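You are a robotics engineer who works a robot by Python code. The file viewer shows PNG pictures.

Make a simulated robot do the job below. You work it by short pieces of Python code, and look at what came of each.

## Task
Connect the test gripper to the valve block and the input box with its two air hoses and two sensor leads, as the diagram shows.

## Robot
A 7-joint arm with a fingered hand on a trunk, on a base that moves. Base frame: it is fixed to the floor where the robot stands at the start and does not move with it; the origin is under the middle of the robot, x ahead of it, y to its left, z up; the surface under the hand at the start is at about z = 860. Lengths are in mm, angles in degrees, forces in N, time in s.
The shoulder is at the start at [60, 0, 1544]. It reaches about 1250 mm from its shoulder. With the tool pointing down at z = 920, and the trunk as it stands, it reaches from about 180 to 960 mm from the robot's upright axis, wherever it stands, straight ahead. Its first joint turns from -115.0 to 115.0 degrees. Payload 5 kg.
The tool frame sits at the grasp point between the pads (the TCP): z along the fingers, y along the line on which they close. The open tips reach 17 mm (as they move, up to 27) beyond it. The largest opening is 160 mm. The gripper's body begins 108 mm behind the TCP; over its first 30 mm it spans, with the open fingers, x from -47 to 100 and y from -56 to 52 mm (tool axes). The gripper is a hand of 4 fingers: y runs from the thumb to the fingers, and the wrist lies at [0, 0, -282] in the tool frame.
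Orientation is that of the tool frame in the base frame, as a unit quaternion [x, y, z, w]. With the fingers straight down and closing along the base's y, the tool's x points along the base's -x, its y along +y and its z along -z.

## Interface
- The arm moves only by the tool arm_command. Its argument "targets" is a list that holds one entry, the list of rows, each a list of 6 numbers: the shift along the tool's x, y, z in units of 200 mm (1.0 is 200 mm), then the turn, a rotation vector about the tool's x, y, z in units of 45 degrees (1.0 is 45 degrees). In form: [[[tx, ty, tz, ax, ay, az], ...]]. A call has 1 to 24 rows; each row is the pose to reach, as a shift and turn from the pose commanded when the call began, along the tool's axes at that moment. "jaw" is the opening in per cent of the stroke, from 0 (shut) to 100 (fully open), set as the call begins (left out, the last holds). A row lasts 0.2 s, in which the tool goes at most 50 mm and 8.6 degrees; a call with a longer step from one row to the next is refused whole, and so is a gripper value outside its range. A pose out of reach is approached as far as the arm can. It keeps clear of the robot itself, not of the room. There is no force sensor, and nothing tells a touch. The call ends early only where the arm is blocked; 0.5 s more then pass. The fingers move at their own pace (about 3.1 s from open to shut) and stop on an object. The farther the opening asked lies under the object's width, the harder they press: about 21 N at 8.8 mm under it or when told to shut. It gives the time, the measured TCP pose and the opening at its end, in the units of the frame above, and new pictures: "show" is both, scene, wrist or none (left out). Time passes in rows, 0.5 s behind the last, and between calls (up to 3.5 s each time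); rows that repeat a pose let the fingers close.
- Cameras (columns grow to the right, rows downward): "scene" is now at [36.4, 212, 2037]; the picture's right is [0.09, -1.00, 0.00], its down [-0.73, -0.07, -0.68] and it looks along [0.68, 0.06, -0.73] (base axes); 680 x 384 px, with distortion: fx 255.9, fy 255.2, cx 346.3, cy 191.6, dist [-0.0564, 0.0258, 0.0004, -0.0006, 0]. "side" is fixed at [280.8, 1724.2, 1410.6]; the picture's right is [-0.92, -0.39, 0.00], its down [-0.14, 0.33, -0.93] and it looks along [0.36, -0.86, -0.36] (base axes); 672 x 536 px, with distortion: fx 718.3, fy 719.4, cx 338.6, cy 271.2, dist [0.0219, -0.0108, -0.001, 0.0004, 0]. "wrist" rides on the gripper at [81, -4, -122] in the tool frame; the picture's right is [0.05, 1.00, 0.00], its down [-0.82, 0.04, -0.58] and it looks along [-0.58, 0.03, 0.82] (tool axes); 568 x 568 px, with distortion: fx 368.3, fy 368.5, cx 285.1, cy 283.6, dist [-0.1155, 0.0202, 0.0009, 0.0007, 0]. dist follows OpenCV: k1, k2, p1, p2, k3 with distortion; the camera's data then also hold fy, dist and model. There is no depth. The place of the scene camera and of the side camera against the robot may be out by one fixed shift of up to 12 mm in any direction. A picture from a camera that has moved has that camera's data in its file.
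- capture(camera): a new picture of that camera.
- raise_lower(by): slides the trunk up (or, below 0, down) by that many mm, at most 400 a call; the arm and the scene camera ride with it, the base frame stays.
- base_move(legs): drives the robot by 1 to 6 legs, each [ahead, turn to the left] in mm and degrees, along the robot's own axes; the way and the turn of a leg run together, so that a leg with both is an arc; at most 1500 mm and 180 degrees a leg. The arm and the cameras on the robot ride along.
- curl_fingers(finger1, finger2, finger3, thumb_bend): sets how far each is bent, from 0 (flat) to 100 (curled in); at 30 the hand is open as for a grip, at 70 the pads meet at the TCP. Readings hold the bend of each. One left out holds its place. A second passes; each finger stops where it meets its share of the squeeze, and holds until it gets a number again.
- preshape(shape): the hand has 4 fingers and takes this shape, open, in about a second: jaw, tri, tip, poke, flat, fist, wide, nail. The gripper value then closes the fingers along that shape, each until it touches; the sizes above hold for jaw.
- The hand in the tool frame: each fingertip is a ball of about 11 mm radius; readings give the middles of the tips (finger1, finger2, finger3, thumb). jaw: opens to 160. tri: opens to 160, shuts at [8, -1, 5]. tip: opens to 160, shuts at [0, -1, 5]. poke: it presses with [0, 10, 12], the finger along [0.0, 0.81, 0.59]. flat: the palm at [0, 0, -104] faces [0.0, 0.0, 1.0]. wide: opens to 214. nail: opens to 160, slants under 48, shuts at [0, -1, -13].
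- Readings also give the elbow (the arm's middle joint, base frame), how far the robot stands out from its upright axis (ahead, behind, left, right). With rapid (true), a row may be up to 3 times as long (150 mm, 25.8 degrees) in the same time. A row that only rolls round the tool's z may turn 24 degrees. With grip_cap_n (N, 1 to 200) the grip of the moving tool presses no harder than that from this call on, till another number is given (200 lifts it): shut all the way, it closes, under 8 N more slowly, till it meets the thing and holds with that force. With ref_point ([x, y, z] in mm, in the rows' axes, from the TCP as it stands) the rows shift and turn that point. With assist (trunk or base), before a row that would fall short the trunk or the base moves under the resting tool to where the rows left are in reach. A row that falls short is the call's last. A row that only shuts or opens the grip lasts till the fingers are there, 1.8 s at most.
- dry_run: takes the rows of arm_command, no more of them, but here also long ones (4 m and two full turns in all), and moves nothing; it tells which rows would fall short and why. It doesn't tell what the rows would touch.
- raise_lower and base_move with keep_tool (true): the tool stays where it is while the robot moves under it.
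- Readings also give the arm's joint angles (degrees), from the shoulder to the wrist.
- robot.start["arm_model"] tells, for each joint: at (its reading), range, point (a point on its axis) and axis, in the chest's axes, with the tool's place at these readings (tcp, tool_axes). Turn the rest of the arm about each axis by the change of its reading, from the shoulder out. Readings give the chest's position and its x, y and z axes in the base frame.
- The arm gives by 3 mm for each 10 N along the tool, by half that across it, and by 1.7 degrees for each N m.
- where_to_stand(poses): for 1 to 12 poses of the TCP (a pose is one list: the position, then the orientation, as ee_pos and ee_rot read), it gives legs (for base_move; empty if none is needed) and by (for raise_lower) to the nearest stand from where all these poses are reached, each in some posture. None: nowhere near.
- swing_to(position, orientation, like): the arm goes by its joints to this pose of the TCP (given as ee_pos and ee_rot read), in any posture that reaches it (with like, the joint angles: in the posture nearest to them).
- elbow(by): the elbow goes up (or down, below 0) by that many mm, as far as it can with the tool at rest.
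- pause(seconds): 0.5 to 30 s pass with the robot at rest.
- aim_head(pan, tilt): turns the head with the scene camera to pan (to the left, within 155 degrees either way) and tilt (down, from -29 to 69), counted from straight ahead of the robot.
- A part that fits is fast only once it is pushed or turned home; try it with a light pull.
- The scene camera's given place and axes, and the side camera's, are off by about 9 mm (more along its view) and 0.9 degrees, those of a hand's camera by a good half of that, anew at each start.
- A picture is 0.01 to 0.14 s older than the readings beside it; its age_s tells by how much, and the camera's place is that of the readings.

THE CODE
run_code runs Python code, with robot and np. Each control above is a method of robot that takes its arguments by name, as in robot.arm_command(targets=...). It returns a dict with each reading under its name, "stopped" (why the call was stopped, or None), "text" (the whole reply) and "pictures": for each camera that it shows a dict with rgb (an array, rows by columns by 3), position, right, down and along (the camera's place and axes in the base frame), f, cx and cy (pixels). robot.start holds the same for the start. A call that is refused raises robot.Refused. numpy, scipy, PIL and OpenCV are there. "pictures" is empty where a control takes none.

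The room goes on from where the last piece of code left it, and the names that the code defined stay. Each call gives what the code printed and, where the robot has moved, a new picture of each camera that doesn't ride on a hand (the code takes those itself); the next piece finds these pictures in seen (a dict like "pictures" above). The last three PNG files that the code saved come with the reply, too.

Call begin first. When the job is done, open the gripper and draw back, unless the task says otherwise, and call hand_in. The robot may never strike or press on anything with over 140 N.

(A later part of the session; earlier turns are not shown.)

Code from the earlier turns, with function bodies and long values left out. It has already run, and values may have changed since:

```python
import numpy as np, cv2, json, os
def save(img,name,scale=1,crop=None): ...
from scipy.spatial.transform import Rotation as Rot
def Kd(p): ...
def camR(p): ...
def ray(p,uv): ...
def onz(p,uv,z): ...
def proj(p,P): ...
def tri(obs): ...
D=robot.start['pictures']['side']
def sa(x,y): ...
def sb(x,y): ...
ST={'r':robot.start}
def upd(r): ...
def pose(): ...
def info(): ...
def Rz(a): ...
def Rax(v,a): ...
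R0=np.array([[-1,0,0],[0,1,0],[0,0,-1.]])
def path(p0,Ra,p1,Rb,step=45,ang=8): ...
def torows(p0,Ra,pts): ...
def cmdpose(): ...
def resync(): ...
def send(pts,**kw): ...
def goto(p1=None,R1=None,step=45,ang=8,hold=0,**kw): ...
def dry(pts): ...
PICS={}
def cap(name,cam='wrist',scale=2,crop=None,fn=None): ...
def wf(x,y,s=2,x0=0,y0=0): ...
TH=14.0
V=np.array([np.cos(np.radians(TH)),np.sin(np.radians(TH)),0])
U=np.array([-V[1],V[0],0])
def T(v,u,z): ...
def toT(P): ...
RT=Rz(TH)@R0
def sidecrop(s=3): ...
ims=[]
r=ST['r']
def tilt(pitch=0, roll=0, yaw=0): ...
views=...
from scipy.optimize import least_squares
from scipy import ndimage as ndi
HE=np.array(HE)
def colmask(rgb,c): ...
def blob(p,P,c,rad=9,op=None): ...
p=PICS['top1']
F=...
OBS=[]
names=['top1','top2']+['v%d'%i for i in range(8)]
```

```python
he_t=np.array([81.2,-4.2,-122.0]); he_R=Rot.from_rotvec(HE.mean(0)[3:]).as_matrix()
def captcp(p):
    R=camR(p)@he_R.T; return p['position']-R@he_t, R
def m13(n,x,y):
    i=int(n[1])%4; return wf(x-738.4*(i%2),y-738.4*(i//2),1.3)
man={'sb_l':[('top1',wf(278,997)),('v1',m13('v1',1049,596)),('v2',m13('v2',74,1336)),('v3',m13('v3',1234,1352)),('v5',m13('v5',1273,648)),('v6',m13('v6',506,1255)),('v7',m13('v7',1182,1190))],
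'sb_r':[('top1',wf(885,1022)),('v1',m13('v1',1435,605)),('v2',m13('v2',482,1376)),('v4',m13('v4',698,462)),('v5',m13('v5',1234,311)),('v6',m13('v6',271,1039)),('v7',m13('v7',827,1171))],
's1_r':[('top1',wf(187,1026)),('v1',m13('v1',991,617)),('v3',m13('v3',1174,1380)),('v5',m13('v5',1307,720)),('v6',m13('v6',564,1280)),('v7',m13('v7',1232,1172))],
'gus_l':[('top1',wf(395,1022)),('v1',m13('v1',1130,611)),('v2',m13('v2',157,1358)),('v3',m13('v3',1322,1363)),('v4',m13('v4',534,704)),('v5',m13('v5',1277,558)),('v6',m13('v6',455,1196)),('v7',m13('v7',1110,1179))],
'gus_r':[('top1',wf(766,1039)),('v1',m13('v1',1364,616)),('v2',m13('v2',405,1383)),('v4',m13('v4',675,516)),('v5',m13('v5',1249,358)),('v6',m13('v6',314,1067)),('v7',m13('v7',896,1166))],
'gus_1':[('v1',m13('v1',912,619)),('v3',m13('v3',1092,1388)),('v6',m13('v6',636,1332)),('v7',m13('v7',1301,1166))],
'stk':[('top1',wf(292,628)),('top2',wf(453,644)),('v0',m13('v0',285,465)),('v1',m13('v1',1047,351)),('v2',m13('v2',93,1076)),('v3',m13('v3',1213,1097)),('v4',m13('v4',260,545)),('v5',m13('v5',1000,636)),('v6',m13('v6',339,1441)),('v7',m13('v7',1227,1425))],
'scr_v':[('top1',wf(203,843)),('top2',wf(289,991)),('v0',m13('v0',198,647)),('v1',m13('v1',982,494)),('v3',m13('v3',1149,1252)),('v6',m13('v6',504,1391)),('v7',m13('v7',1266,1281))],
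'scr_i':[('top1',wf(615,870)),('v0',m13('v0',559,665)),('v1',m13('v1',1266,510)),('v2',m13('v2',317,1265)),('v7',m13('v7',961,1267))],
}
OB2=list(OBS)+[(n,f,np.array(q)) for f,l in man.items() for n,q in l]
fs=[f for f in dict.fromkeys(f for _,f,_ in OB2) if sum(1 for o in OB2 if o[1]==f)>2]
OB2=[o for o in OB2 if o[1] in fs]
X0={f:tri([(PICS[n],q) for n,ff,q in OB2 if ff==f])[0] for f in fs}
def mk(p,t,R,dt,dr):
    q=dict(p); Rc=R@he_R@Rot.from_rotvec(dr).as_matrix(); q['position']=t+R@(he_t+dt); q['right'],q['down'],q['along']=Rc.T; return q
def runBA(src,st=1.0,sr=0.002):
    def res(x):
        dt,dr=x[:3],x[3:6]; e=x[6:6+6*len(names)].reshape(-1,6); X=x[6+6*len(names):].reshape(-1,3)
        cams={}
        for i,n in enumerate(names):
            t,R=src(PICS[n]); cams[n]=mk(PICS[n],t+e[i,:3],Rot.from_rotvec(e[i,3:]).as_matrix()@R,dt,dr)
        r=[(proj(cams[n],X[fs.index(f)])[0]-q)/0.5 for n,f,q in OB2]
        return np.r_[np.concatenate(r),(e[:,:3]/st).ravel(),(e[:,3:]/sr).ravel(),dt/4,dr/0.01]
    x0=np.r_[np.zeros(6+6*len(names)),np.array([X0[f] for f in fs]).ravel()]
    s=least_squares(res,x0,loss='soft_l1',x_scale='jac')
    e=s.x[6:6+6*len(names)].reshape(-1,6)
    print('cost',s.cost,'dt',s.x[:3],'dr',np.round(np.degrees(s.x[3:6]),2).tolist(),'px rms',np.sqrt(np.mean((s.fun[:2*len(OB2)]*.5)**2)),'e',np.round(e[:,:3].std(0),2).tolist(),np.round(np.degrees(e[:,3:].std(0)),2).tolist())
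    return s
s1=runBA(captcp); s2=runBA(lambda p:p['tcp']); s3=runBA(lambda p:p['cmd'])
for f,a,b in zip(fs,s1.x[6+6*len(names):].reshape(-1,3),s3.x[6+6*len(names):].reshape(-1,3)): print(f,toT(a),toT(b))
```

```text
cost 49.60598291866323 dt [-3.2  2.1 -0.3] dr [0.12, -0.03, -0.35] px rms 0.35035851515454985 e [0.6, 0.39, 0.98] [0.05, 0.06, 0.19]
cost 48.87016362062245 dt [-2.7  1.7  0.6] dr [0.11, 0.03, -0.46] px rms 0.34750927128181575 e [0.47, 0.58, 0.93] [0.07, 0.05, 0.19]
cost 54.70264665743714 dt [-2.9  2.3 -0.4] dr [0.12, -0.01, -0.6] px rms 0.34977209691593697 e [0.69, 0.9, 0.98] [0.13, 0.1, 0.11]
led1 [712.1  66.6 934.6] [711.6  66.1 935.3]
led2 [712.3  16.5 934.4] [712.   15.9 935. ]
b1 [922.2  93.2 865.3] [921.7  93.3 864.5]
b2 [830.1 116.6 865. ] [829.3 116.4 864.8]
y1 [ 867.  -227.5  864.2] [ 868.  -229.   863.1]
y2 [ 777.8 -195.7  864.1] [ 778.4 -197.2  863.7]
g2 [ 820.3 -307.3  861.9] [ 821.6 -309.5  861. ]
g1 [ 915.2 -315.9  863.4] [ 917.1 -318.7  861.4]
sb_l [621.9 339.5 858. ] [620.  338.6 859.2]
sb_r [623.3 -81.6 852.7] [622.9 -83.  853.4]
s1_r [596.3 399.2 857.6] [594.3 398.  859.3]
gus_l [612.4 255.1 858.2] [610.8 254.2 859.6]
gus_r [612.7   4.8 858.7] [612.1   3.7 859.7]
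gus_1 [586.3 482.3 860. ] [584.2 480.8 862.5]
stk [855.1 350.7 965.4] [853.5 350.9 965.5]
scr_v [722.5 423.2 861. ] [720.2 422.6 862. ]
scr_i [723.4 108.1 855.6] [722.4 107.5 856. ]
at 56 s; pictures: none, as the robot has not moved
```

```python
DT=np.array([-2.9,1.9,0.0]); DR=np.radians([0.12,-0.01,-0.45])
def fix(p):
    t1,R1=captcp(p); t2,R2=p['tcp']
    t=(t1+t2)/2; R=Rot.from_matrix([R1,R2]).mean().as_matrix()
    q=mk(p,t,R,DT,DR); q['t']=t; q['R']=R; return q
E=s1.x[6:6+6*len(names)].reshape(-1,6)
C={}
for i,n in enumerate(names):
    t,R=captcp(PICS[n]); C[n]=mk(PICS[n],t+E[i,:3],Rot.from_rotvec(E[i,3:]).as_matrix()@R,s1.x[:3],s1.x[3:6])
def tt(name,l):
    X,e=tri([(C[n],m13(n,x,y)) for n,x,y in l]); print(name,toT(X),e); return X
tt('sign2 top l',[('v6',699,1002),('v7',1250,899)])
tt('gusset l top',[('v6',566,983),('v7',1116,941)])
tt('gusset r top',[('v6',339,852),('v7',813,943),('v5',1391,176)])
tt('gusset1 top',[('v7',1386,956),('v7',1386,956),('v3',1010,1476)])
print('sign2 top r',toT(tri([(C['v6'],m13('v6',252,772)),(D,(503,106))])[0]))
tt('peg top',[('v1',1463,489),('v2',511,1258),('v4',642,367),('v5',1153,269),('v6',181,1048),('v7',751,1246)])
tt('orange tube top',[('v2',715,1165),('v4',647,210),('v5',1068,149)])
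tt('inp nl',[('v1',1302,536),('v2',333,1294),('v4',614,481),('v5',1198,380),('v6',300,1113),('v7',936,1211)])
tt('inp nr',[('v1',1410,535),('v2',448,1300),('v4',650,421),('v5',1193,307),('v6',244,1055),('v7',827,1206)])
tt('inp fl',[('v0',606,619),('v1',1300,474),('v2',341,1228),('v4',564,452),('v5',1144,379),('v6',256,1143),('v7',932,1267)])
tt('grip nl',[('v0',234,689),('v1',1014,521),('v2',32,1248),('v3',1201,1273),('v5',1215,678),('v6',499,1310),('v7',1232,1218)])
tt('grip nr',[('v0',527,704),('v1',1236,527),('v2',266,1279),('v3',1434,1266),('v4',552,546),('v5',1203,440),('v6',341,1154),('v7',1004,1218)])
tt('grip fl',[('v0',246,606),('v1',1020,461),('v2',49,1188),('v3',1198,1210),('v4',329,674),('v5',1139,678),('v6',452,1359),('v7',1236,1284)])
tt('jaw l',[('v0',315,649),('v1',1076,487),('v3',1268,1232),('v4',412,645),('v5',1181,596),('v6',434,1274),('v7',1174,1245)])
tt('jaw r',[('v0',453,656),('v1',1179,493),('v3',1376,1227),('v4',494,556),('v5',1179,482),('v6',357,1195),('v7',1061,1238)])
tt('coil A',[('v0',39,620),('v1',865,475),('v3',1044,1237),('v7',1394,1254)])
tt('coil B',[('v0',104,629),('v1',914,480),('v3',1095,1237),('v7',1342,1253)])
tt('valve nr',[('v0',146,677),('v1',946,515),('v3',1130,1272),('v7',1301,1229)])
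tt('valve nl',[('v0',11,661),('v1',841,506),('v3',1018,1272),('v7',1411,1231)])
tt('knob',[('v3',893,1314),('v3',893,1314),('v1',738,541)])
for n,x,y in [('v3',933,1317),('v3',803,1294),('v3',814,1356),('v3',874,1371),('v2',513,1274),('v2',615,1375)]: print(n,x,y,toT(onz(C[n],m13(n,x,y),880)))
print('fence rail',toT(tri([(C['v0'],m13('v0',381,295)),(C['v1'],m13('v1',1130,195))])[0]))
```

```text
sign2 top l [ 583.7  338.2 1190.2] [0.1, 0.1]
gusset l top [ 551.7  255.2 1130.4] [0.7, 0.7]
gusset r top [ 560.5   15.8 1134.7] [1.8, 3.3, 2.5]
gusset1 top [ 573.3  454.2 1148. ] [4.3, 4.3, 8.5]
sign2 top r [ 574.6  -98.  1179.3]
peg top [741.8 -84.5 920.5] [0.6, 0.3, 1.2, 1.1, 0.6, 0.9]
orange tube top [ 887.4 -390.7  907.6] [1.4, 1.5, 1.4]
inp nl [693.9  95.9 940.4] [5.0, 4.4, 16.7, 3.5, 6.4, 4.7]
inp nr [695.8 -14.2 930.2] [1.3, 1.3, 3.8, 0.8, 2.2, 1.2]
inp fl [749.5  99.1 941.1] [2.1, 0.9, 3.7, 13.2, 3.9, 4.4, 9.6]
grip nl [693.2 368.8 939.3] [1.5, 0.3, 2.9, 1.6, 1.1, 3.2, 6.2]
grip nr [695.  160.6 927.5] [0.4, 4.4, 3.5, 1.1, 1.0, 2.0, 2.0, 1.0]
grip fl [750.1 369.6 937.5] [0.6, 0.4, 1.5, 0.9, 0.4, 1.6, 3.2, 3.3]
jaw l [723.5 312.6 966.5] [1.1, 2.0, 0.9, 1.2, 1.2, 1.1, 2.2]
jaw r [723.8 220.8 967.6] [0.9, 0.9, 0.5, 1.1, 1.4, 0.9, 0.4]
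coil A [722.7 513.5 955.5] [2.3, 0.5, 0.5, 2.8]
coil B [722.6 464.8 953.9] [0.6, 0.2, 0.8, 1.6]
valve nr [694.4 435.3 935.8] [1.9, 0.4, 0.7, 1.7]
valve nl [693.  544.7 933.2] [2.1, 0.8, 0.3, 2.6]
knob [645.7 764.3 789.9] [3.1, 3.1, 6.2]
v3 933 1317 [647.4 657.8 880. ]
v3 803 1294 [661.9 836.5 880. ]
v3 814 1356 [594.9 802.3 880. ]
v3 874 1371 [586.9 720.3 880. ]
v2 513 1274 [ 731.3 -106.   880. ]
v2 615 1375 [ 630.7 -226.8  880. ]
fence rail [1088.9  278.   921.9]
at 56 s; pictures: none, as the robot has not moved
```

```python
def shot(name,fn=None,scale=2,crop=None):
    p=cap(name,scale=0); C[name]=fix(p)
    if fn: save(p['rgb'][::-1,::-1].copy(),fn,scale,crop)
    return C[name]
def go(v,u,z,R=None,**kw):
    r=goto(T(v,u,z),R,**kw); return r
def where():
    p,R=pose(); r=ST['r']; print('T',toT(p),'err',toT(p-cmdpose()[0]),'J',r['joint angles'],'elbowT',toT(r['elbow']),'w',r['width'],'t',r['time'])
go(780,200,1230,tilt(0,0,-90))
go(760,130,1200,RT)
go(730,130,1050,RT,step=30)
go(730,130,990,RT,step=20)
go(682,130,988,RT,step=12,hold=1); where()
shot('p1','a.png',2.5)
```

```text
T [684.  130.  987.5] err [ 2.  -0.  -0.5] J [-16.9, 67.8, 12.8, 97.6, -39.4, 19.0, -44.5] elbowT [ 536.6   19.7 1692.2] w 212.4 t 65.5
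at 66 s; pictures: scene, side, a.png
```

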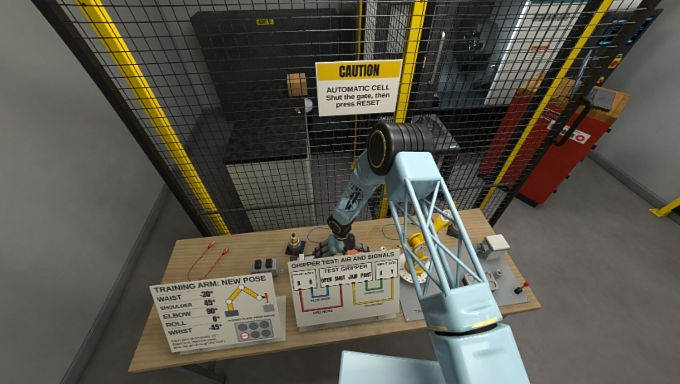

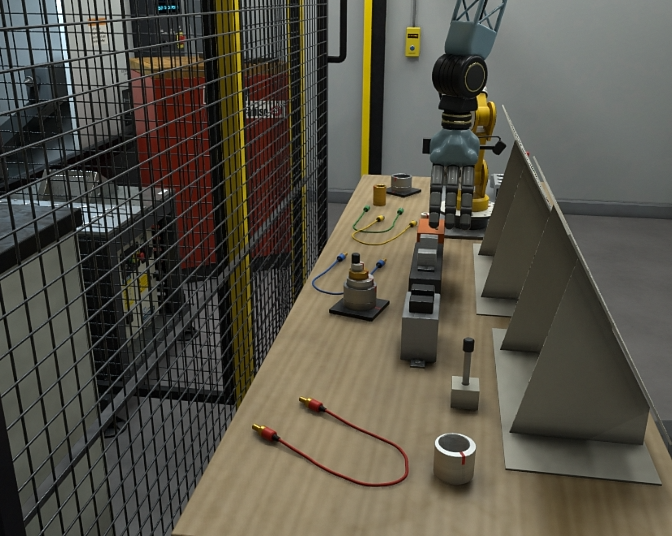

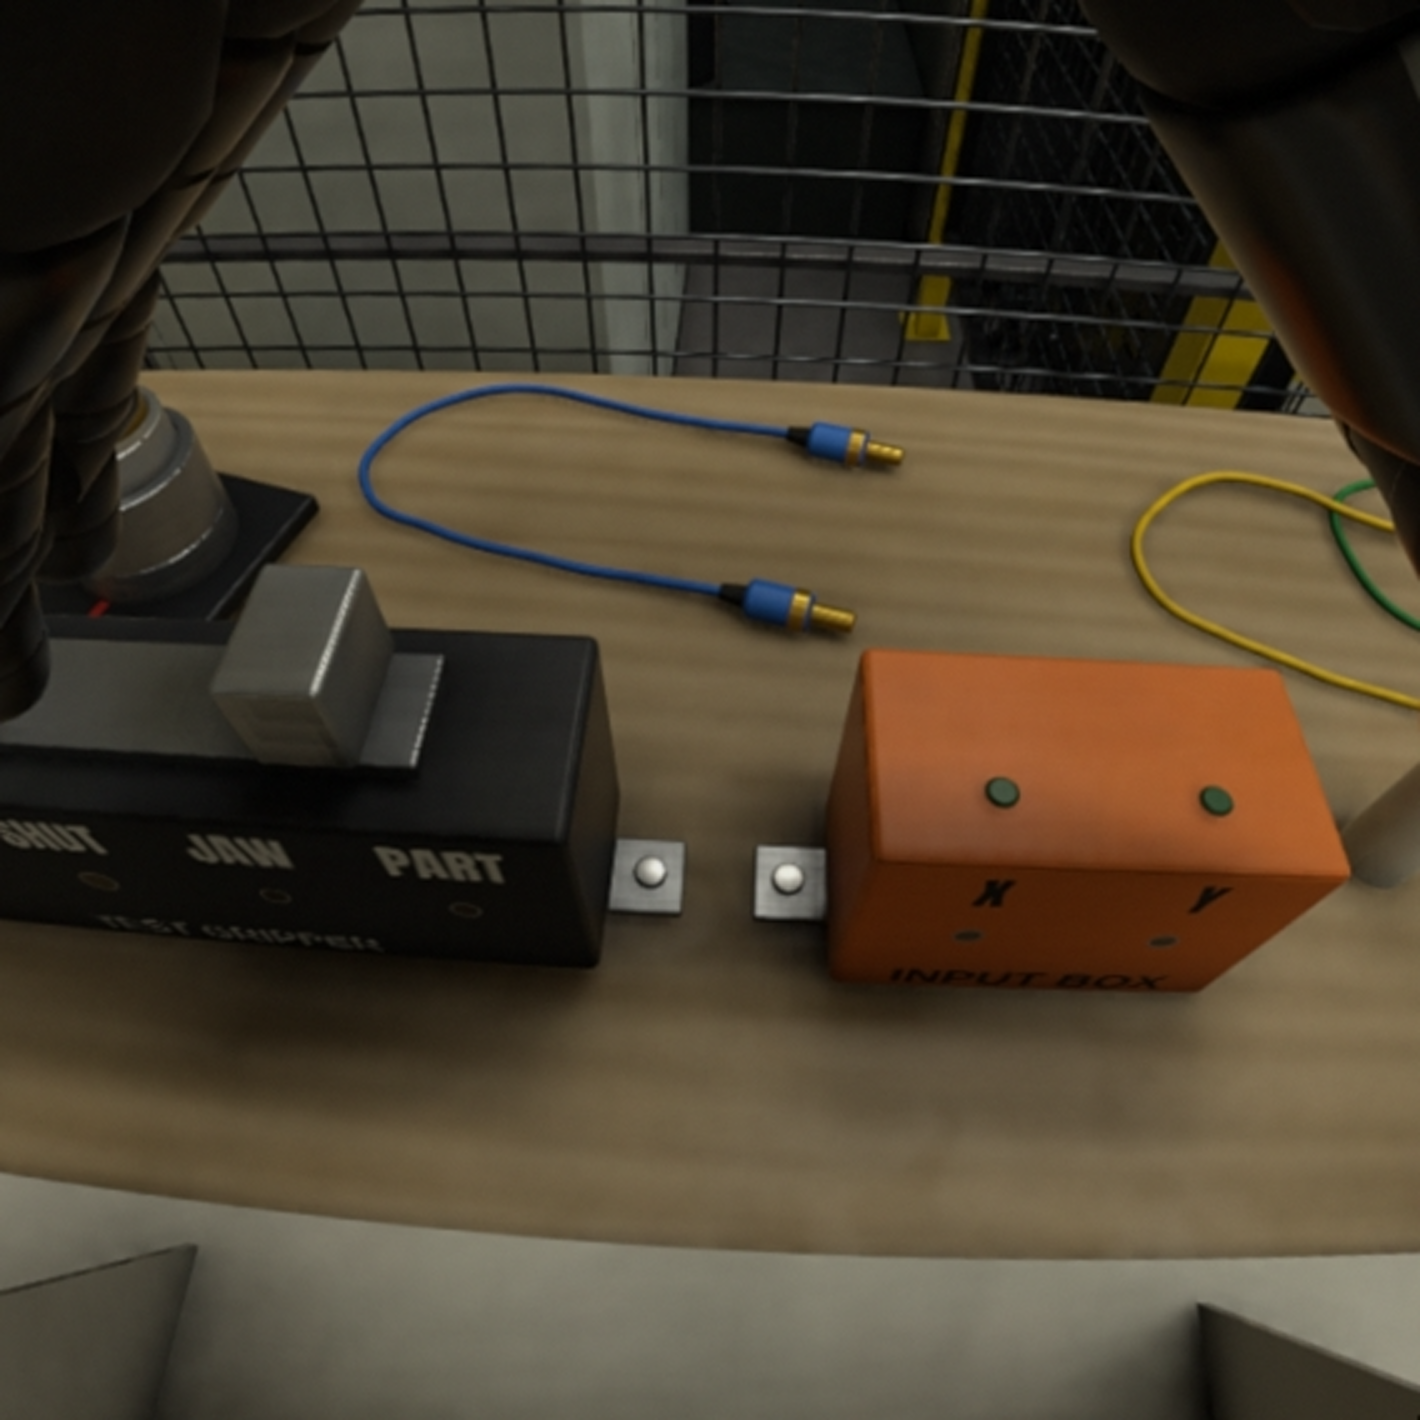

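```python
go(682,50,988,step=20,hold=1); shot('p0')
go(682,215,988,step=20,hold=1); shot('p2')
go(682,315,988,step=20,hold=1); shot('p3','a.png',2.5)
go(682,400,988,step=20,hold=1); shot('p4')
go(682,490,988,step=20,hold=1); shot('p5','b.png',2.5); where()
```

```text
T [684.5 490.1 986.4] err [ 2.5  0.1 -1.6] J [-42.2, 78.8, 19.4, 66.8, -31.3, 39.3, -32.8] elbowT [ 490.6  233.8 1600.8] w 212.4 t 73.9
at 74 s; pictures: scene, side, a.png, b.png
```

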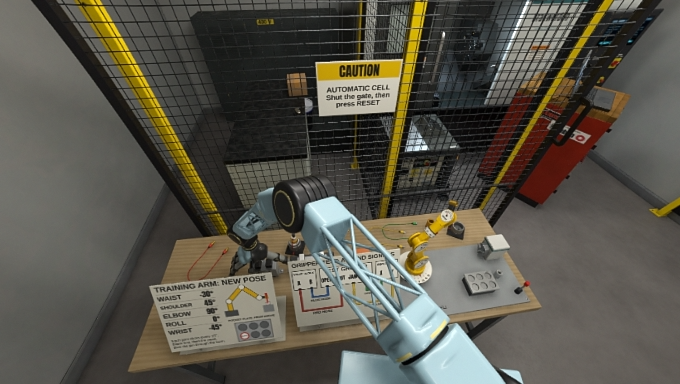

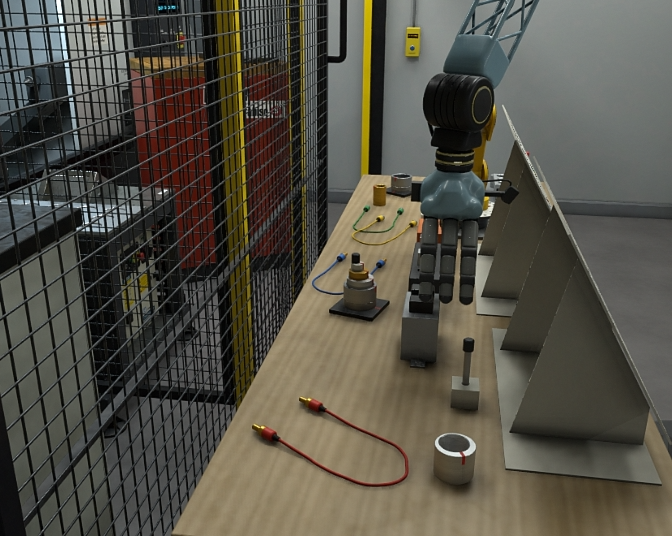

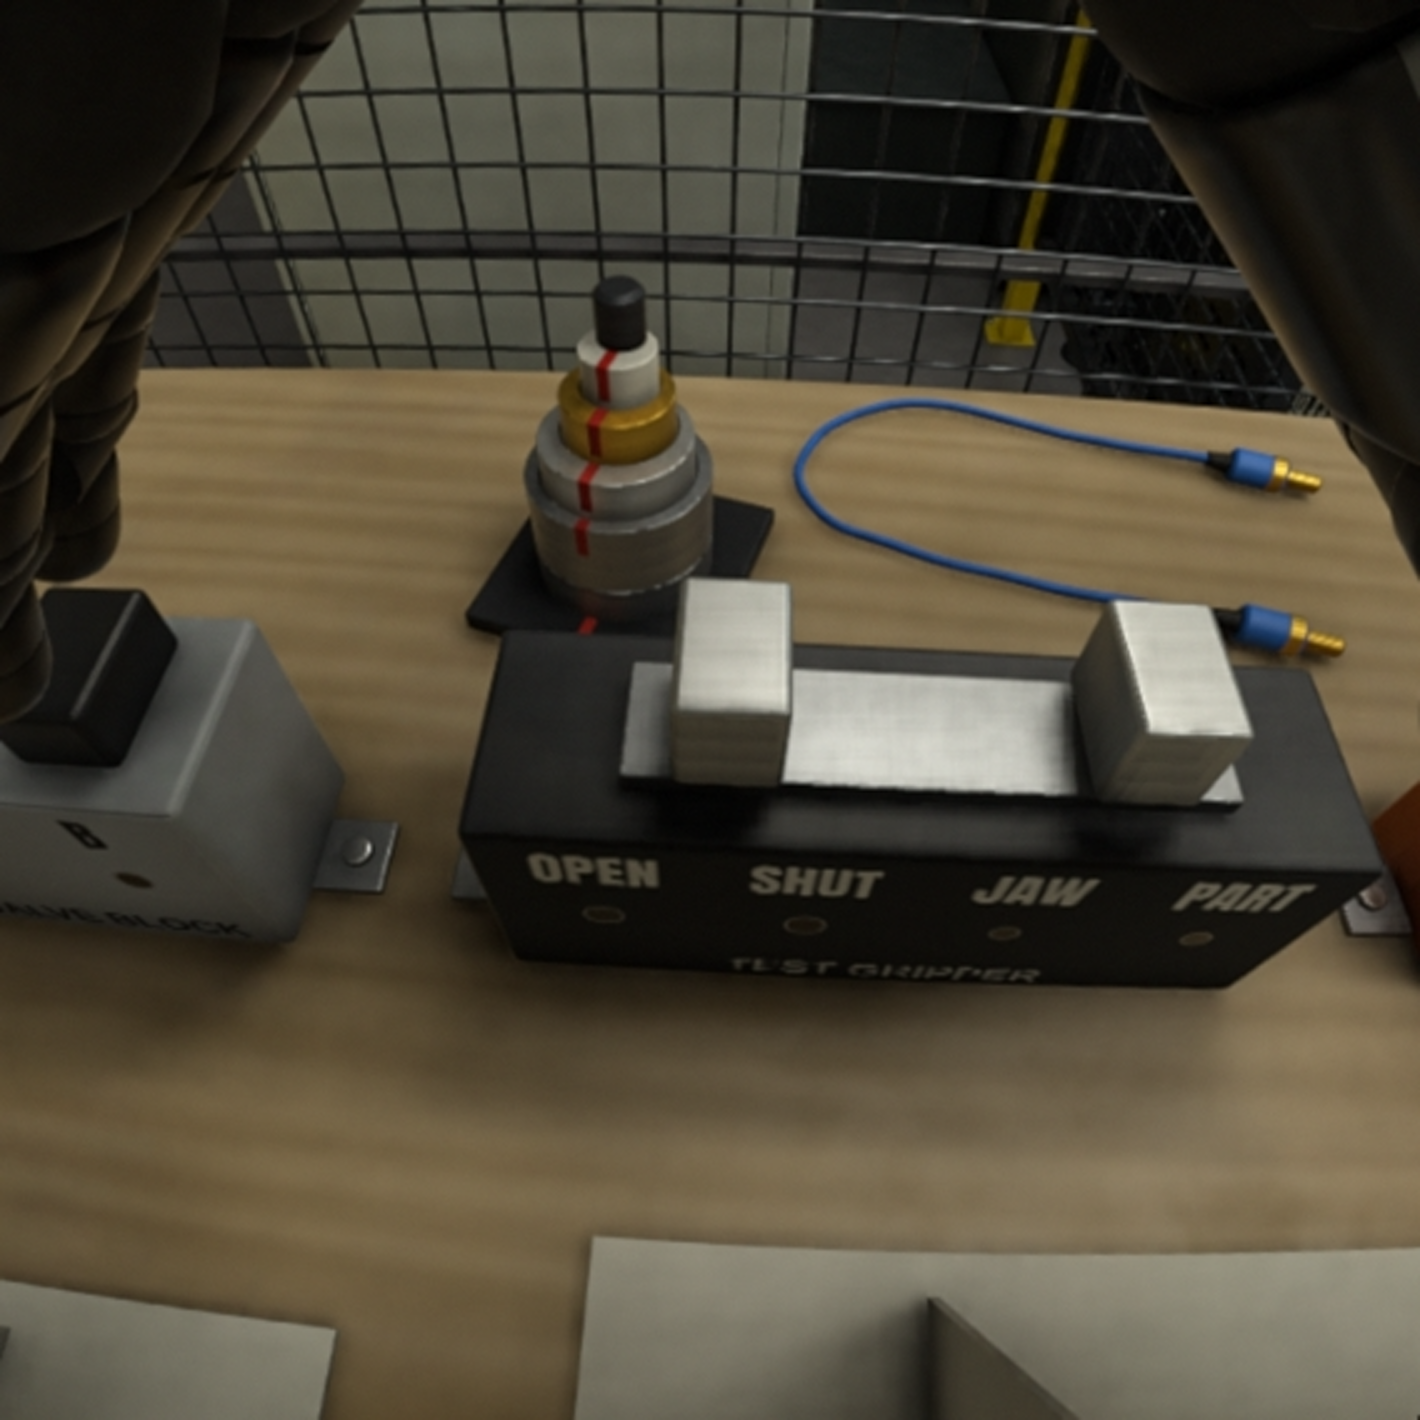

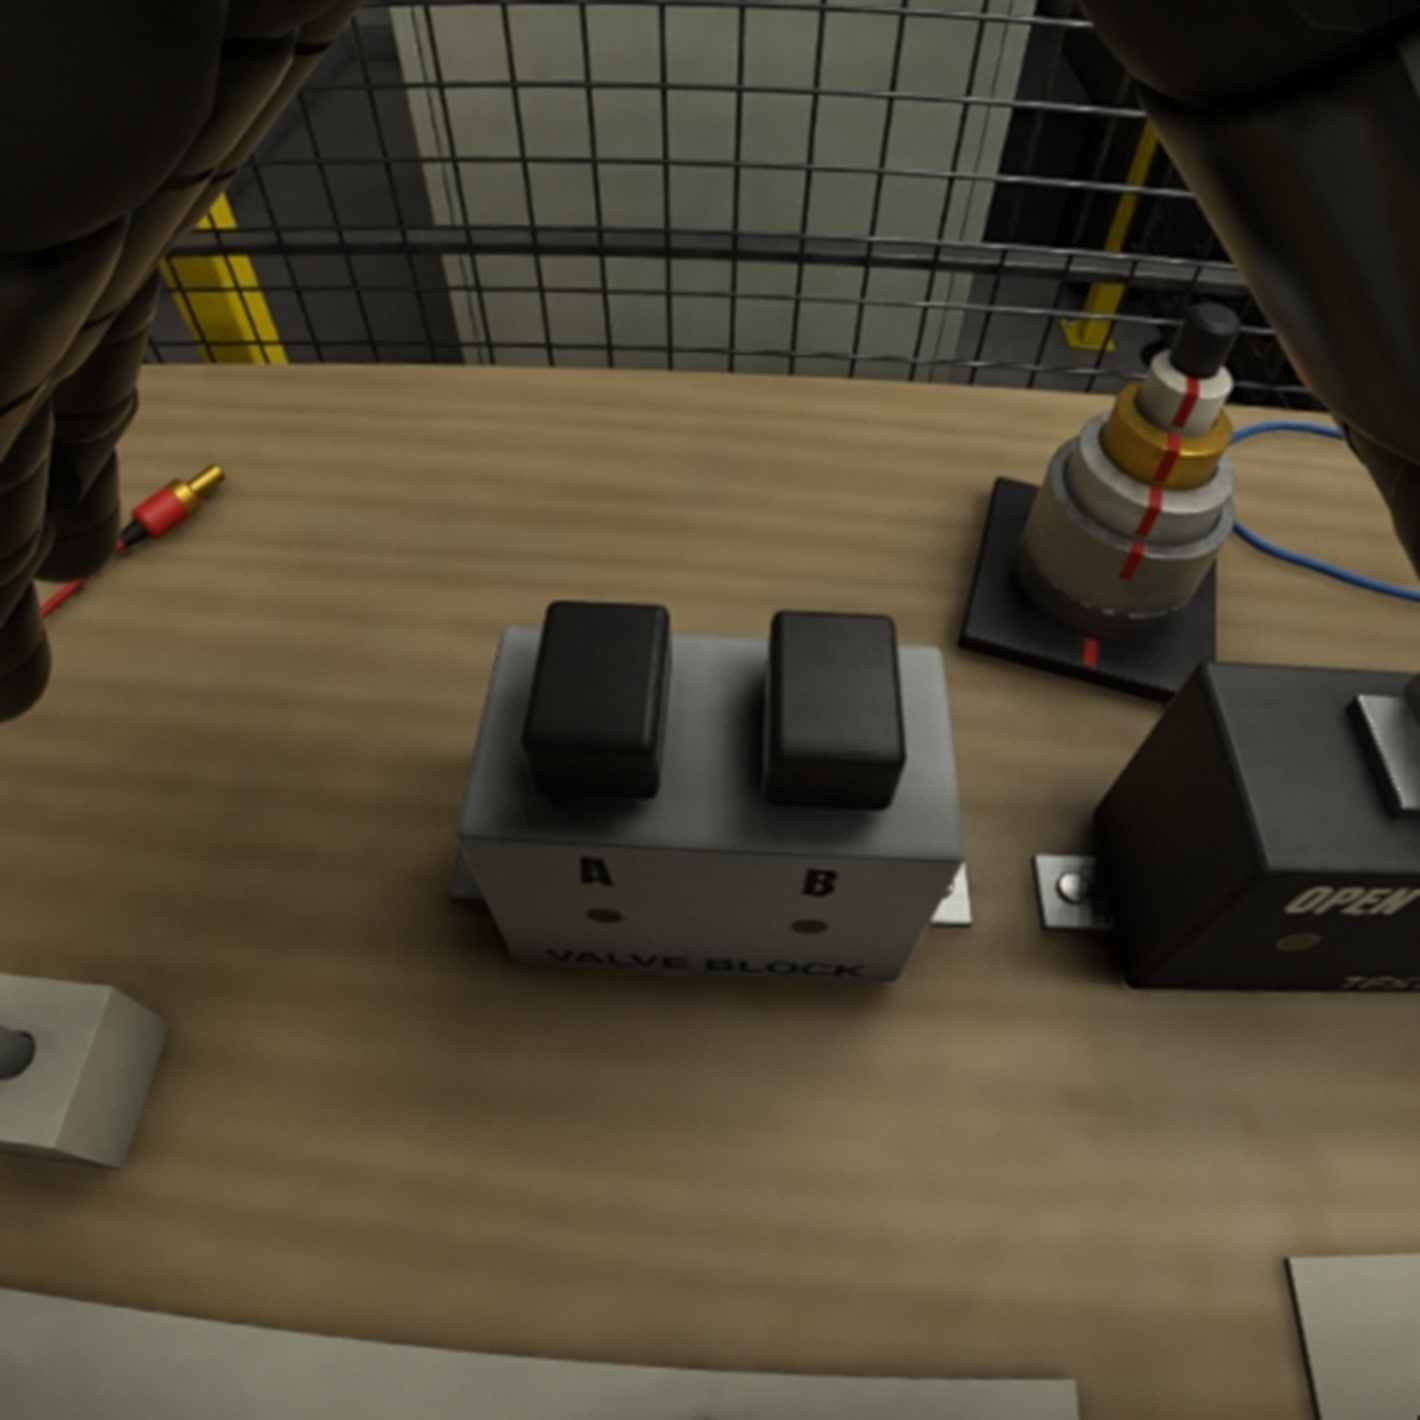

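```python
go(740,490,1010,step=20)
go(760,400,1120,step=30); where()
def w25(x,y): return wf(x,y,2.5)
def onv(p,uv,v):
    o,d=ray(p,uv); return o+d*(v-o@V)/(d@V)
P0={'Y':onv(C['p1'],w25(1162,941),694),'X':onv(C['p1'],w25(967,936),694),'PART':onv(C['p1'],w25(466,910),694),'JAW':onv(C['p3'],w25(1004,933),694),'SHUT':onv(C['p3'],w25(805,925),694),'OPEN':onv(C['p3'],w25(603,914),694),'B':onv(C['p5'],w25(809,926),694),'A':onv(C['p5'],w25(605,915),694)}
def portblob(p,P,rad=7,R=14,vis=None):
    uv=proj(p,P)[0]
    if not(R+1<uv[0]<567-R and R+1<uv[1]<567-R): return None
    s=6
    a=cv2.getRectSubPix(p['rgb'].astype('f4'),(2*R+1,2*R+1),(float(uv[0]),float(uv[1])))
    a=cv2.resize(a,None,fx=s,fy=s,interpolation=cv2.INTER_CUBIC)
    bg=np.median(a.reshape(-1,3),0); d=ndi.gaussian_filter(np.linalg.norm(a-bg,axis=2),3)
    c=(2*R+1)*s/2
    yy,xx=np.mgrid[:d.shape[0],:d.shape[1]]
    near=np.hypot((xx-c)/1.3,yy-c)<rad*s
    m=ndi.binary_fill_holes(d>0.5*np.percentile(d[near],93)); L,n=ndi.label(m)
    cnt=[((L==i)&near).sum() for i in range(1,n+1)]; i=int(np.argmax(cnt))+1
    y,x=np.nonzero(L==i); q=uv+np.array([x.mean()+.5-c,y.mean()+.5-c])/s
    if vis is not None:
        b=np.clip((a/ max(a.mean(),1))*110,0,255).astype('u1'); cv2.circle(b,(int(x.mean()),int(y.mean())),2,(255,0,0),-1); vis.append(b[::-1,::-1])
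    return q,(x.max()-x.min())/s,(y.max()-y.min())/s
PO=[];vis=[]
for k,P in P0.items():
    o=[]
    for n in ['p%d'%i for i in range(6)]:
        if abs(toT(C[n]['position'])[1]-toT(P)[1])>170: continue
        b=portblob(C[n],P,vis=vis)
        if b: o.append((C[n],b[0])); PO.append((n,k,b[0])); print('  ',n,toT(onv(C[n],b[0],694)),np.round(b[1:],1))
    X,e=tri(o); print(k,toT(X),e)
while len(vis)%8: vis.append(vis[0]*0)
save(np.vstack([np.hstack(vis[i:i+8]) for i in range(0,len(vis),8)]),'a.png')
def t2(name,l):
    X,e=tri([(C[n],w25(x,y)) for n,x,y in l]); print(name,toT(X),e); return X
t2('jawR near top r',[('p1',313,696),('p3',1249,735)])
t2('jawR near top l',[('p1',214,690),('p3',1145,730)])
t2('grip top nr',[('p1',563,841),('p3',1380,872)])
t2('grip bot nr',[('p1',597,967),('p3',1226,988)])
t2('grip top nl',[('p3',461,831),('p5',1268,868)])
t2('grip bot nl',[('p3',518,958),('p5',1128,988)])
t2('valve top nr',[('p3',174,814),('p5',962,860)])
t2('coil B top nr',[('p3',73,720),('p5',903,760)])
```

```text
T [ 761.7  399.9 1118. ] err [ 1.7 -0.1 -2. ] J [-32.0, 67.7, 22.1, 72.2, -29.4, 45.5, -41.8] elbowT [ 505.9  147.5 1695.6] w 212.4 t 76.7
   p0 [694.   16.4 892.3] [10.7  4.7]
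   p1 [694.   14.5 891.8] [11.5  4.8]
Y [692.1  17.1 896.8] [0.1, 0.1]
   p0 [694.   67.3 891.7] [10.5  4.5]
   p1 [694.  65. 891.] [11.3  4.7]
   p2 [694.   65.4 892.8] [11.7  5.2]
X [692.6  66.7 895.2] [0.3, 0.6, 0.5]
   p0 [694.  196.  890.4] [13.5  6.7]
   p1 [694.  192.7 889.1] [14.2  6.8]
   p2 [694.  191.3 891.2] [14.   6.2]
   p3 [694.  188.8 891.9] [13.7  5.8]
PART [691.6 191.4 896.4] [0.5, 1.0, 0.4, 0.4]
   p1 [694.  244.6 888.2] [14.  7.]
   p2 [694.  242.2 890.6] [14.   6.2]
   p3 [694.  239.2 891.1] [13.8  5.8]
   p4 [694.  239.  893.7] [13.8  5.7]
JAW [691.9 241.  896. ] [1.0, 0.5, 0.2, 1.1]
   p1 [694.  296.6 887.5] [16.2  8.2]
   p2 [694.  293.4 890.8] [18.2  8.5]
   p3 [694.  290.1 890.6] [18.2  7.2]
   p4 [694.  288.9 893.1] [18.  7.]
SHUT [691.7 290.8 896.2] [1.2, 0.6, 0.1, 1.0]
   p2 [694.  345.2 889.4] [18.   8.3]
   p3 [694.  341.3 889.7] [17.7  7.2]
   p4 [694.  339.3 892.4] [17.8  7.2]
   p5 [694.  338.6 891.5] [18.2  7.2]
OPEN [691.9 340.9 895.8] [0.7, 0.6, 0.9, 0.7]
   p3 [694.  471.1 887.9] [13.8  5.8]
   p4 [694.  466.8 890.6] [13.5  5.5]
   p5 [694.  465.8 890. ] [13.8  5.2]
B [691.9 466.  894.7] [0.7, 0.7, 0.3]
   p4 [694.  518.4 889.9] [13.7  5.5]
   p5 [694.  517.2 889.6] [13.8  5.2]
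A [692.7 516.8 892.9] [0.1, 0.1]
jawR near top r [705.2 209.4 966.2] [0.7, 0.7]
jawR near top l [705.5 230.6 965.8] [0.6, 0.6]
grip top nr [694.5 162.2 931.1] [0.3, 0.3]
grip bot nr [693.8 161.8 854.2] [0.4, 0.4]
grip top nl [693.8 369.  932.3] [0.2, 0.2]
grip bot nl [693.8 369.5 853.4] [0.2, 0.2]
valve top nr [693.6 437.1 931. ] [0.2, 0.2]
coil B top nr [702.9 453.5 954.3] [0.5, 0.5]
at 77 s; pictures: scene, side, a.png
```

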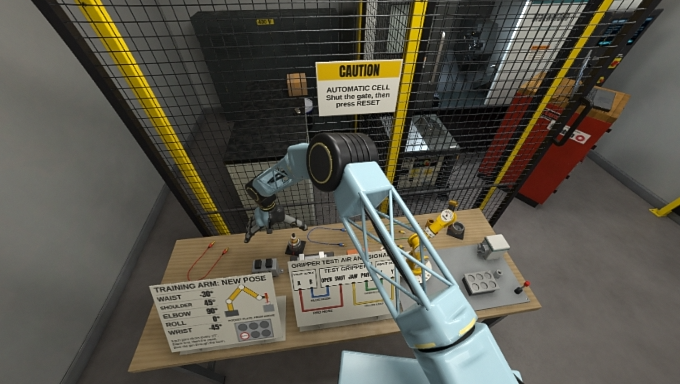

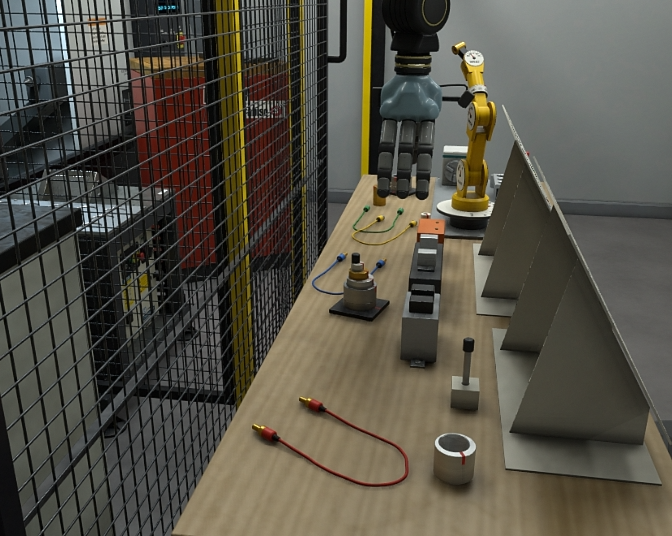

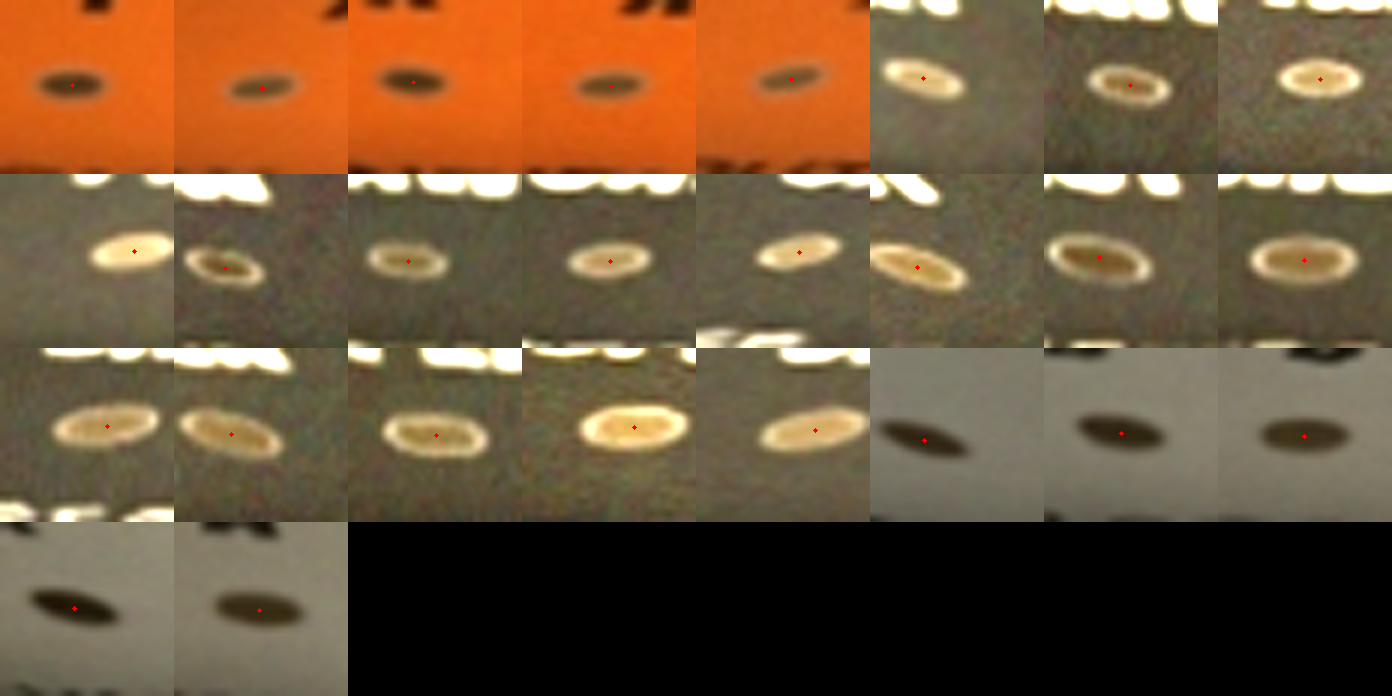

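```python
go(700,250,1330,RT)
goto([480,0,1330],Rz(-90)@R0)
goto([400,0,1300],Rz(-180)@R0); where()
shot('base1','a.png',1.7)
r=upd(robot.aim_head(pan=60,tilt=65)); H1=r['pictures']['scene']; save(H1['rgb'],'b.png',2)
r=upd(robot.aim_head(pan=150,tilt=55)); H2=r['pictures']['scene']; save(H2['rgb'],'c.png',2)
print(r['stands out'])
r=upd(robot.aim_head(pan=10,tilt=69)); H3=r['pictures']['scene']
```

```text
off by [16.7 -1.1  2.9]
time: 83.9
ee_pos: [416.7, -1.1, 1302.9]
ee_rot: [0.991, 0.13, -0.003, 0.001]
width: 212.4
shape: wide
bend: [8.0, 9.0, 8.0, 0.0]
fingertips: [[29.4, 119.1, -11.4], [0.9, 117.8, -10.7], [-30.1, 118.6, -12.0], [-0.5, -120.4, -16.8]]
joint angles: [-14.3, 16.6, -15.6, 146.7, 14.1, 18.0, 60.9]
elbow: [239.1, 31.3, 2010.7]
out of reach, approached as far as the arm can: row 11 (row 11: joint 4 at its end (1 is at the shoulder); short by 9.0 mm and 8.0 degrees)
joints allow a turn about the tool's z of: [170.0, -320.0]
trunk travel left (down, up): [-899.0, 91.0]
robot x, y, heading: [-1.8, 0.5, -0.0]
stands out: [521.0, 310.0, 350.0, 350.0]
chest position: [-0.4, 0.2, 1544.0]
chest axes: [[1.0, 0.0, -0.0001], [0.0, 1.0, -0.0001], [0.0001, 0.0001, 1.0]]
head pan, tilt: [5.2, 47.0]
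T [ 404.1 -101.9 1302.9] err [0. 0. 0.] J [-14.3, 16.6, -15.6, 146.7, 14.1, 18.0, 60.9] elbowT [ 239.6  -27.5 2010.7] w 212.4 t 83.9
[521.0, 335.0, 399.0, 350.0]
at 90 s; pictures: scene, side, a.png, b.png, c.png
```

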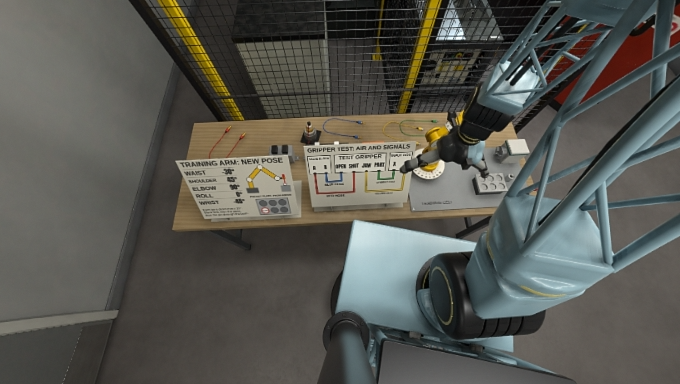

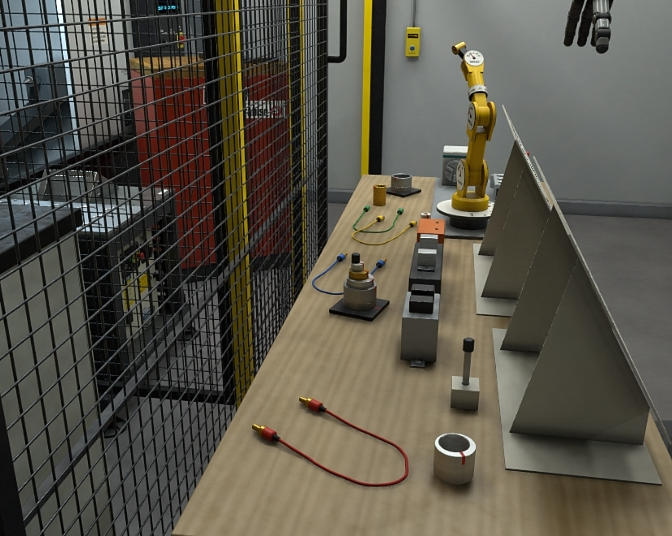

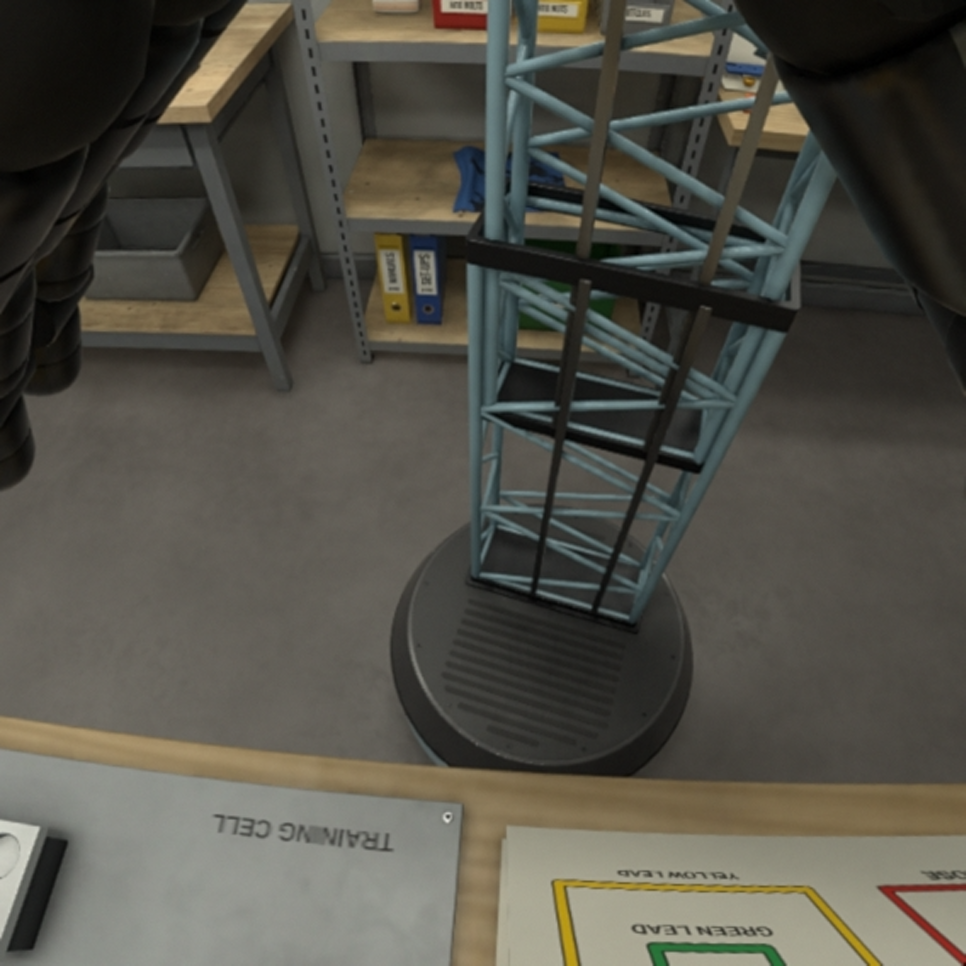

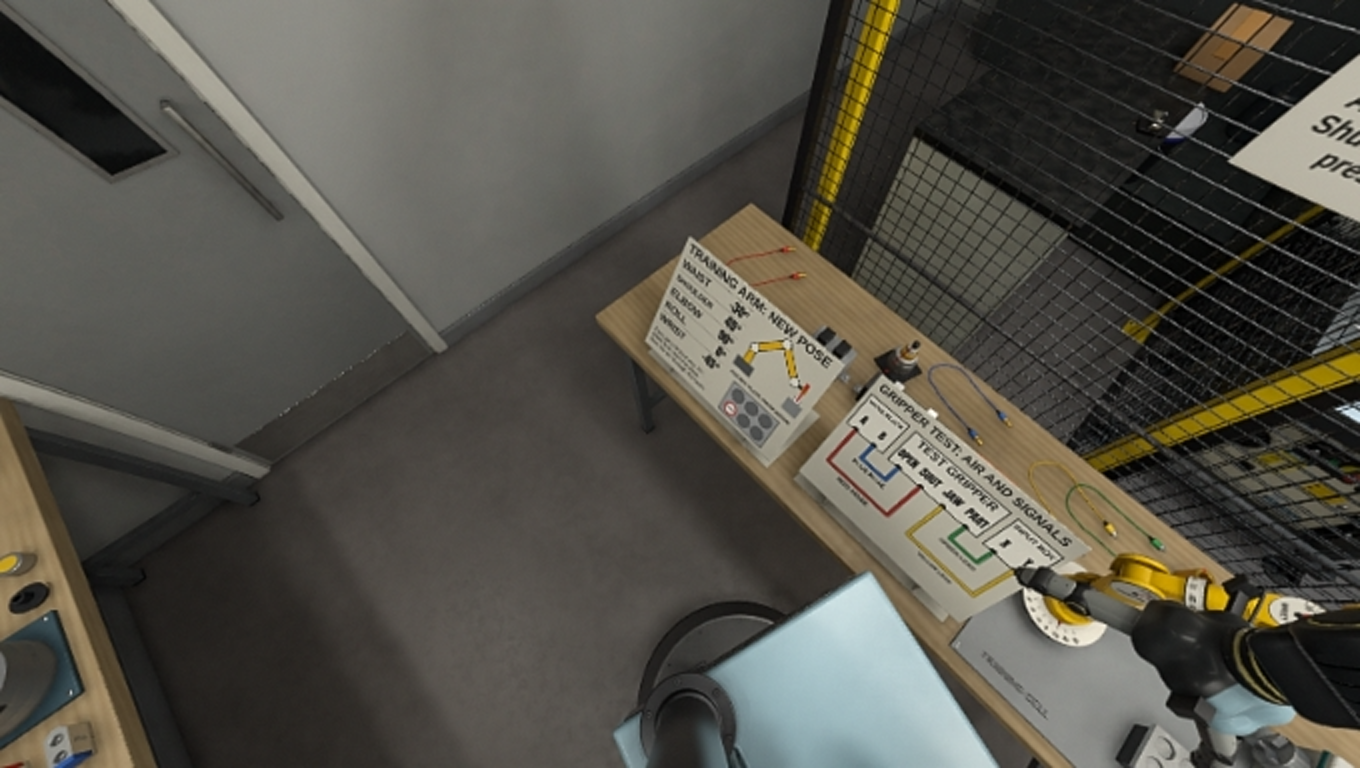

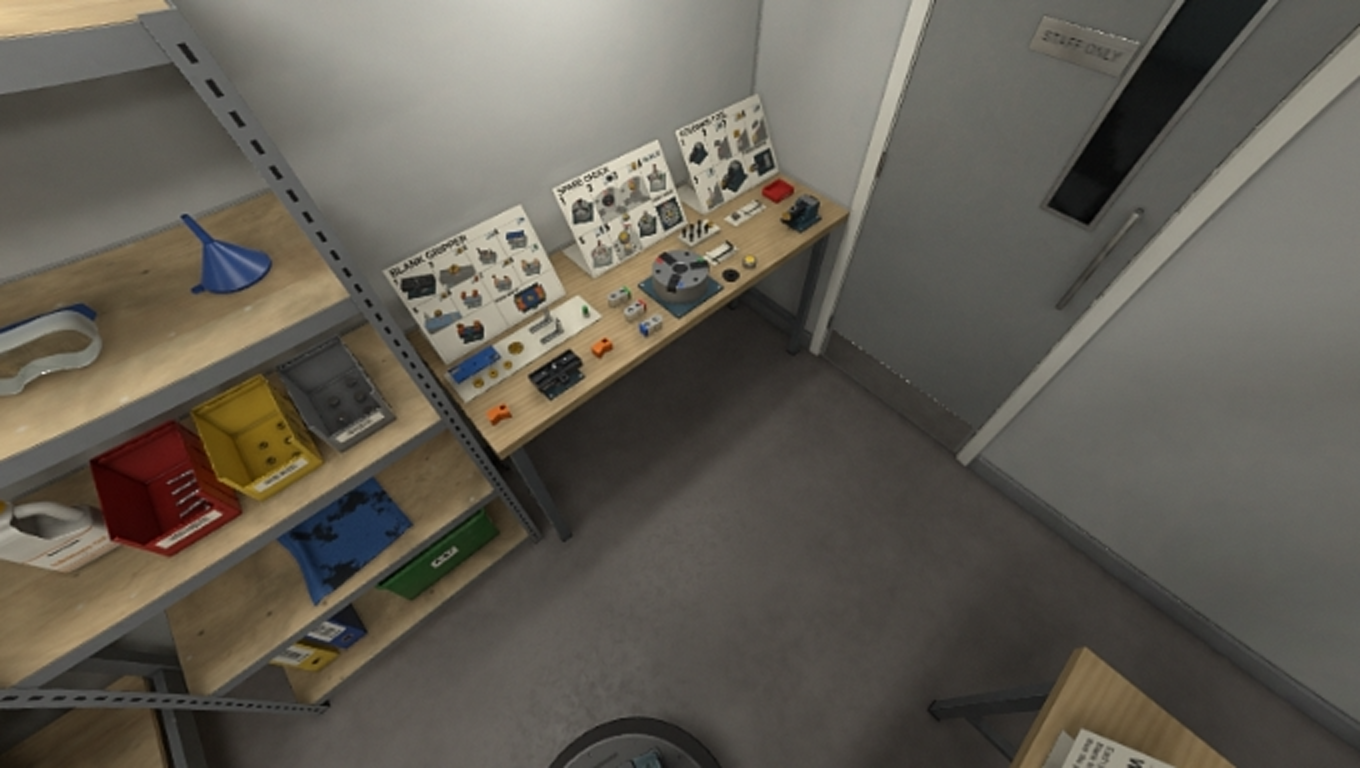

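```python
print('legs',toT(onz(H3,(248,247),0)),toT(onz(H3,(457,236),0)),toT(onz(H1,(323,216),0)))
print('shelf',toT(onz(H2,(269,269),0)),toT(onz(H2,(283,269),0)),toT(onz(H2,(163,353),0)))
goto([470,0,1340],Rz(-90)@R0)
goto([470,0,1360],R0); where()
tgt=T(30,450,0); cur=np.array(ST['r']['robot x, y, heading'])
d=tgt[:2]-cur[:2]; h=np.degrees(np.arctan2(d[1],d[0]))
print(d,h)
r=upd(robot.base_move(legs=[[0,float(h-cur[2])],[float(np.linalg.norm(d)),0],[0,float(TH-h)]])); resync(); print(r['text'])
print(toT(list(r['robot x, y, heading'][:2])+[0]))
r=upd(robot.aim_head(pan=0,tilt=58))
```

```text
legs [418.7 952.4   0. ] [ 389.4 -700.2    0. ] [397.2 910.9   0. ]
shelf [-973.3  281.5    0. ] [-895.4  363.2    0. ] [-989.  -581.6    0. ]
T [ 454.6 -112.5 1359.9] err [-1.5  1.2 -0.1] J [19.2, 12.8, 20.8, 138.7, -9.1, 29.7, -80.8] elbowT [ 193.5  -84.1 2021.4] w 212.4 t 95.6
[-78.  443.4] 99.97170306960375
time: 106.4
ee_pos: [375.2, 566.8, 1360.2]
ee_rot: [-0.126, 0.992, 0.001, -0.002]
width: 212.4
shape: wide
bend: [8.0, 9.0, 8.0, 0.0]
fingertips: [[29.4, 119.1, -11.4], [0.9, 117.8, -10.7], [-30.1, 118.6, -12.0], [-0.5, -120.4, -16.8]]
joint angles: [19.3, 12.8, 20.9, 138.7, -8.9, 29.8, -81.1]
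elbow: [128.4, 462.8, 2020.4]
trunk travel left (down, up): [-899.0, 91.0]
robot x, y, heading: [-77.1, 447.3, 14.2]
stands out: [530.0, 310.0, 350.0, 350.0]
chest position: [-78.2, 447.9, 1544.8]
chest axes: [[0.968, 0.251, -0.0001], [-0.251, 0.968, 0.0001], [0.0001, -0.0001, 1.0]]
head pan, tilt: [10.0, 68.9]
[ 33.4 452.7   0. ]
at 108 s; pictures: scene, side
```

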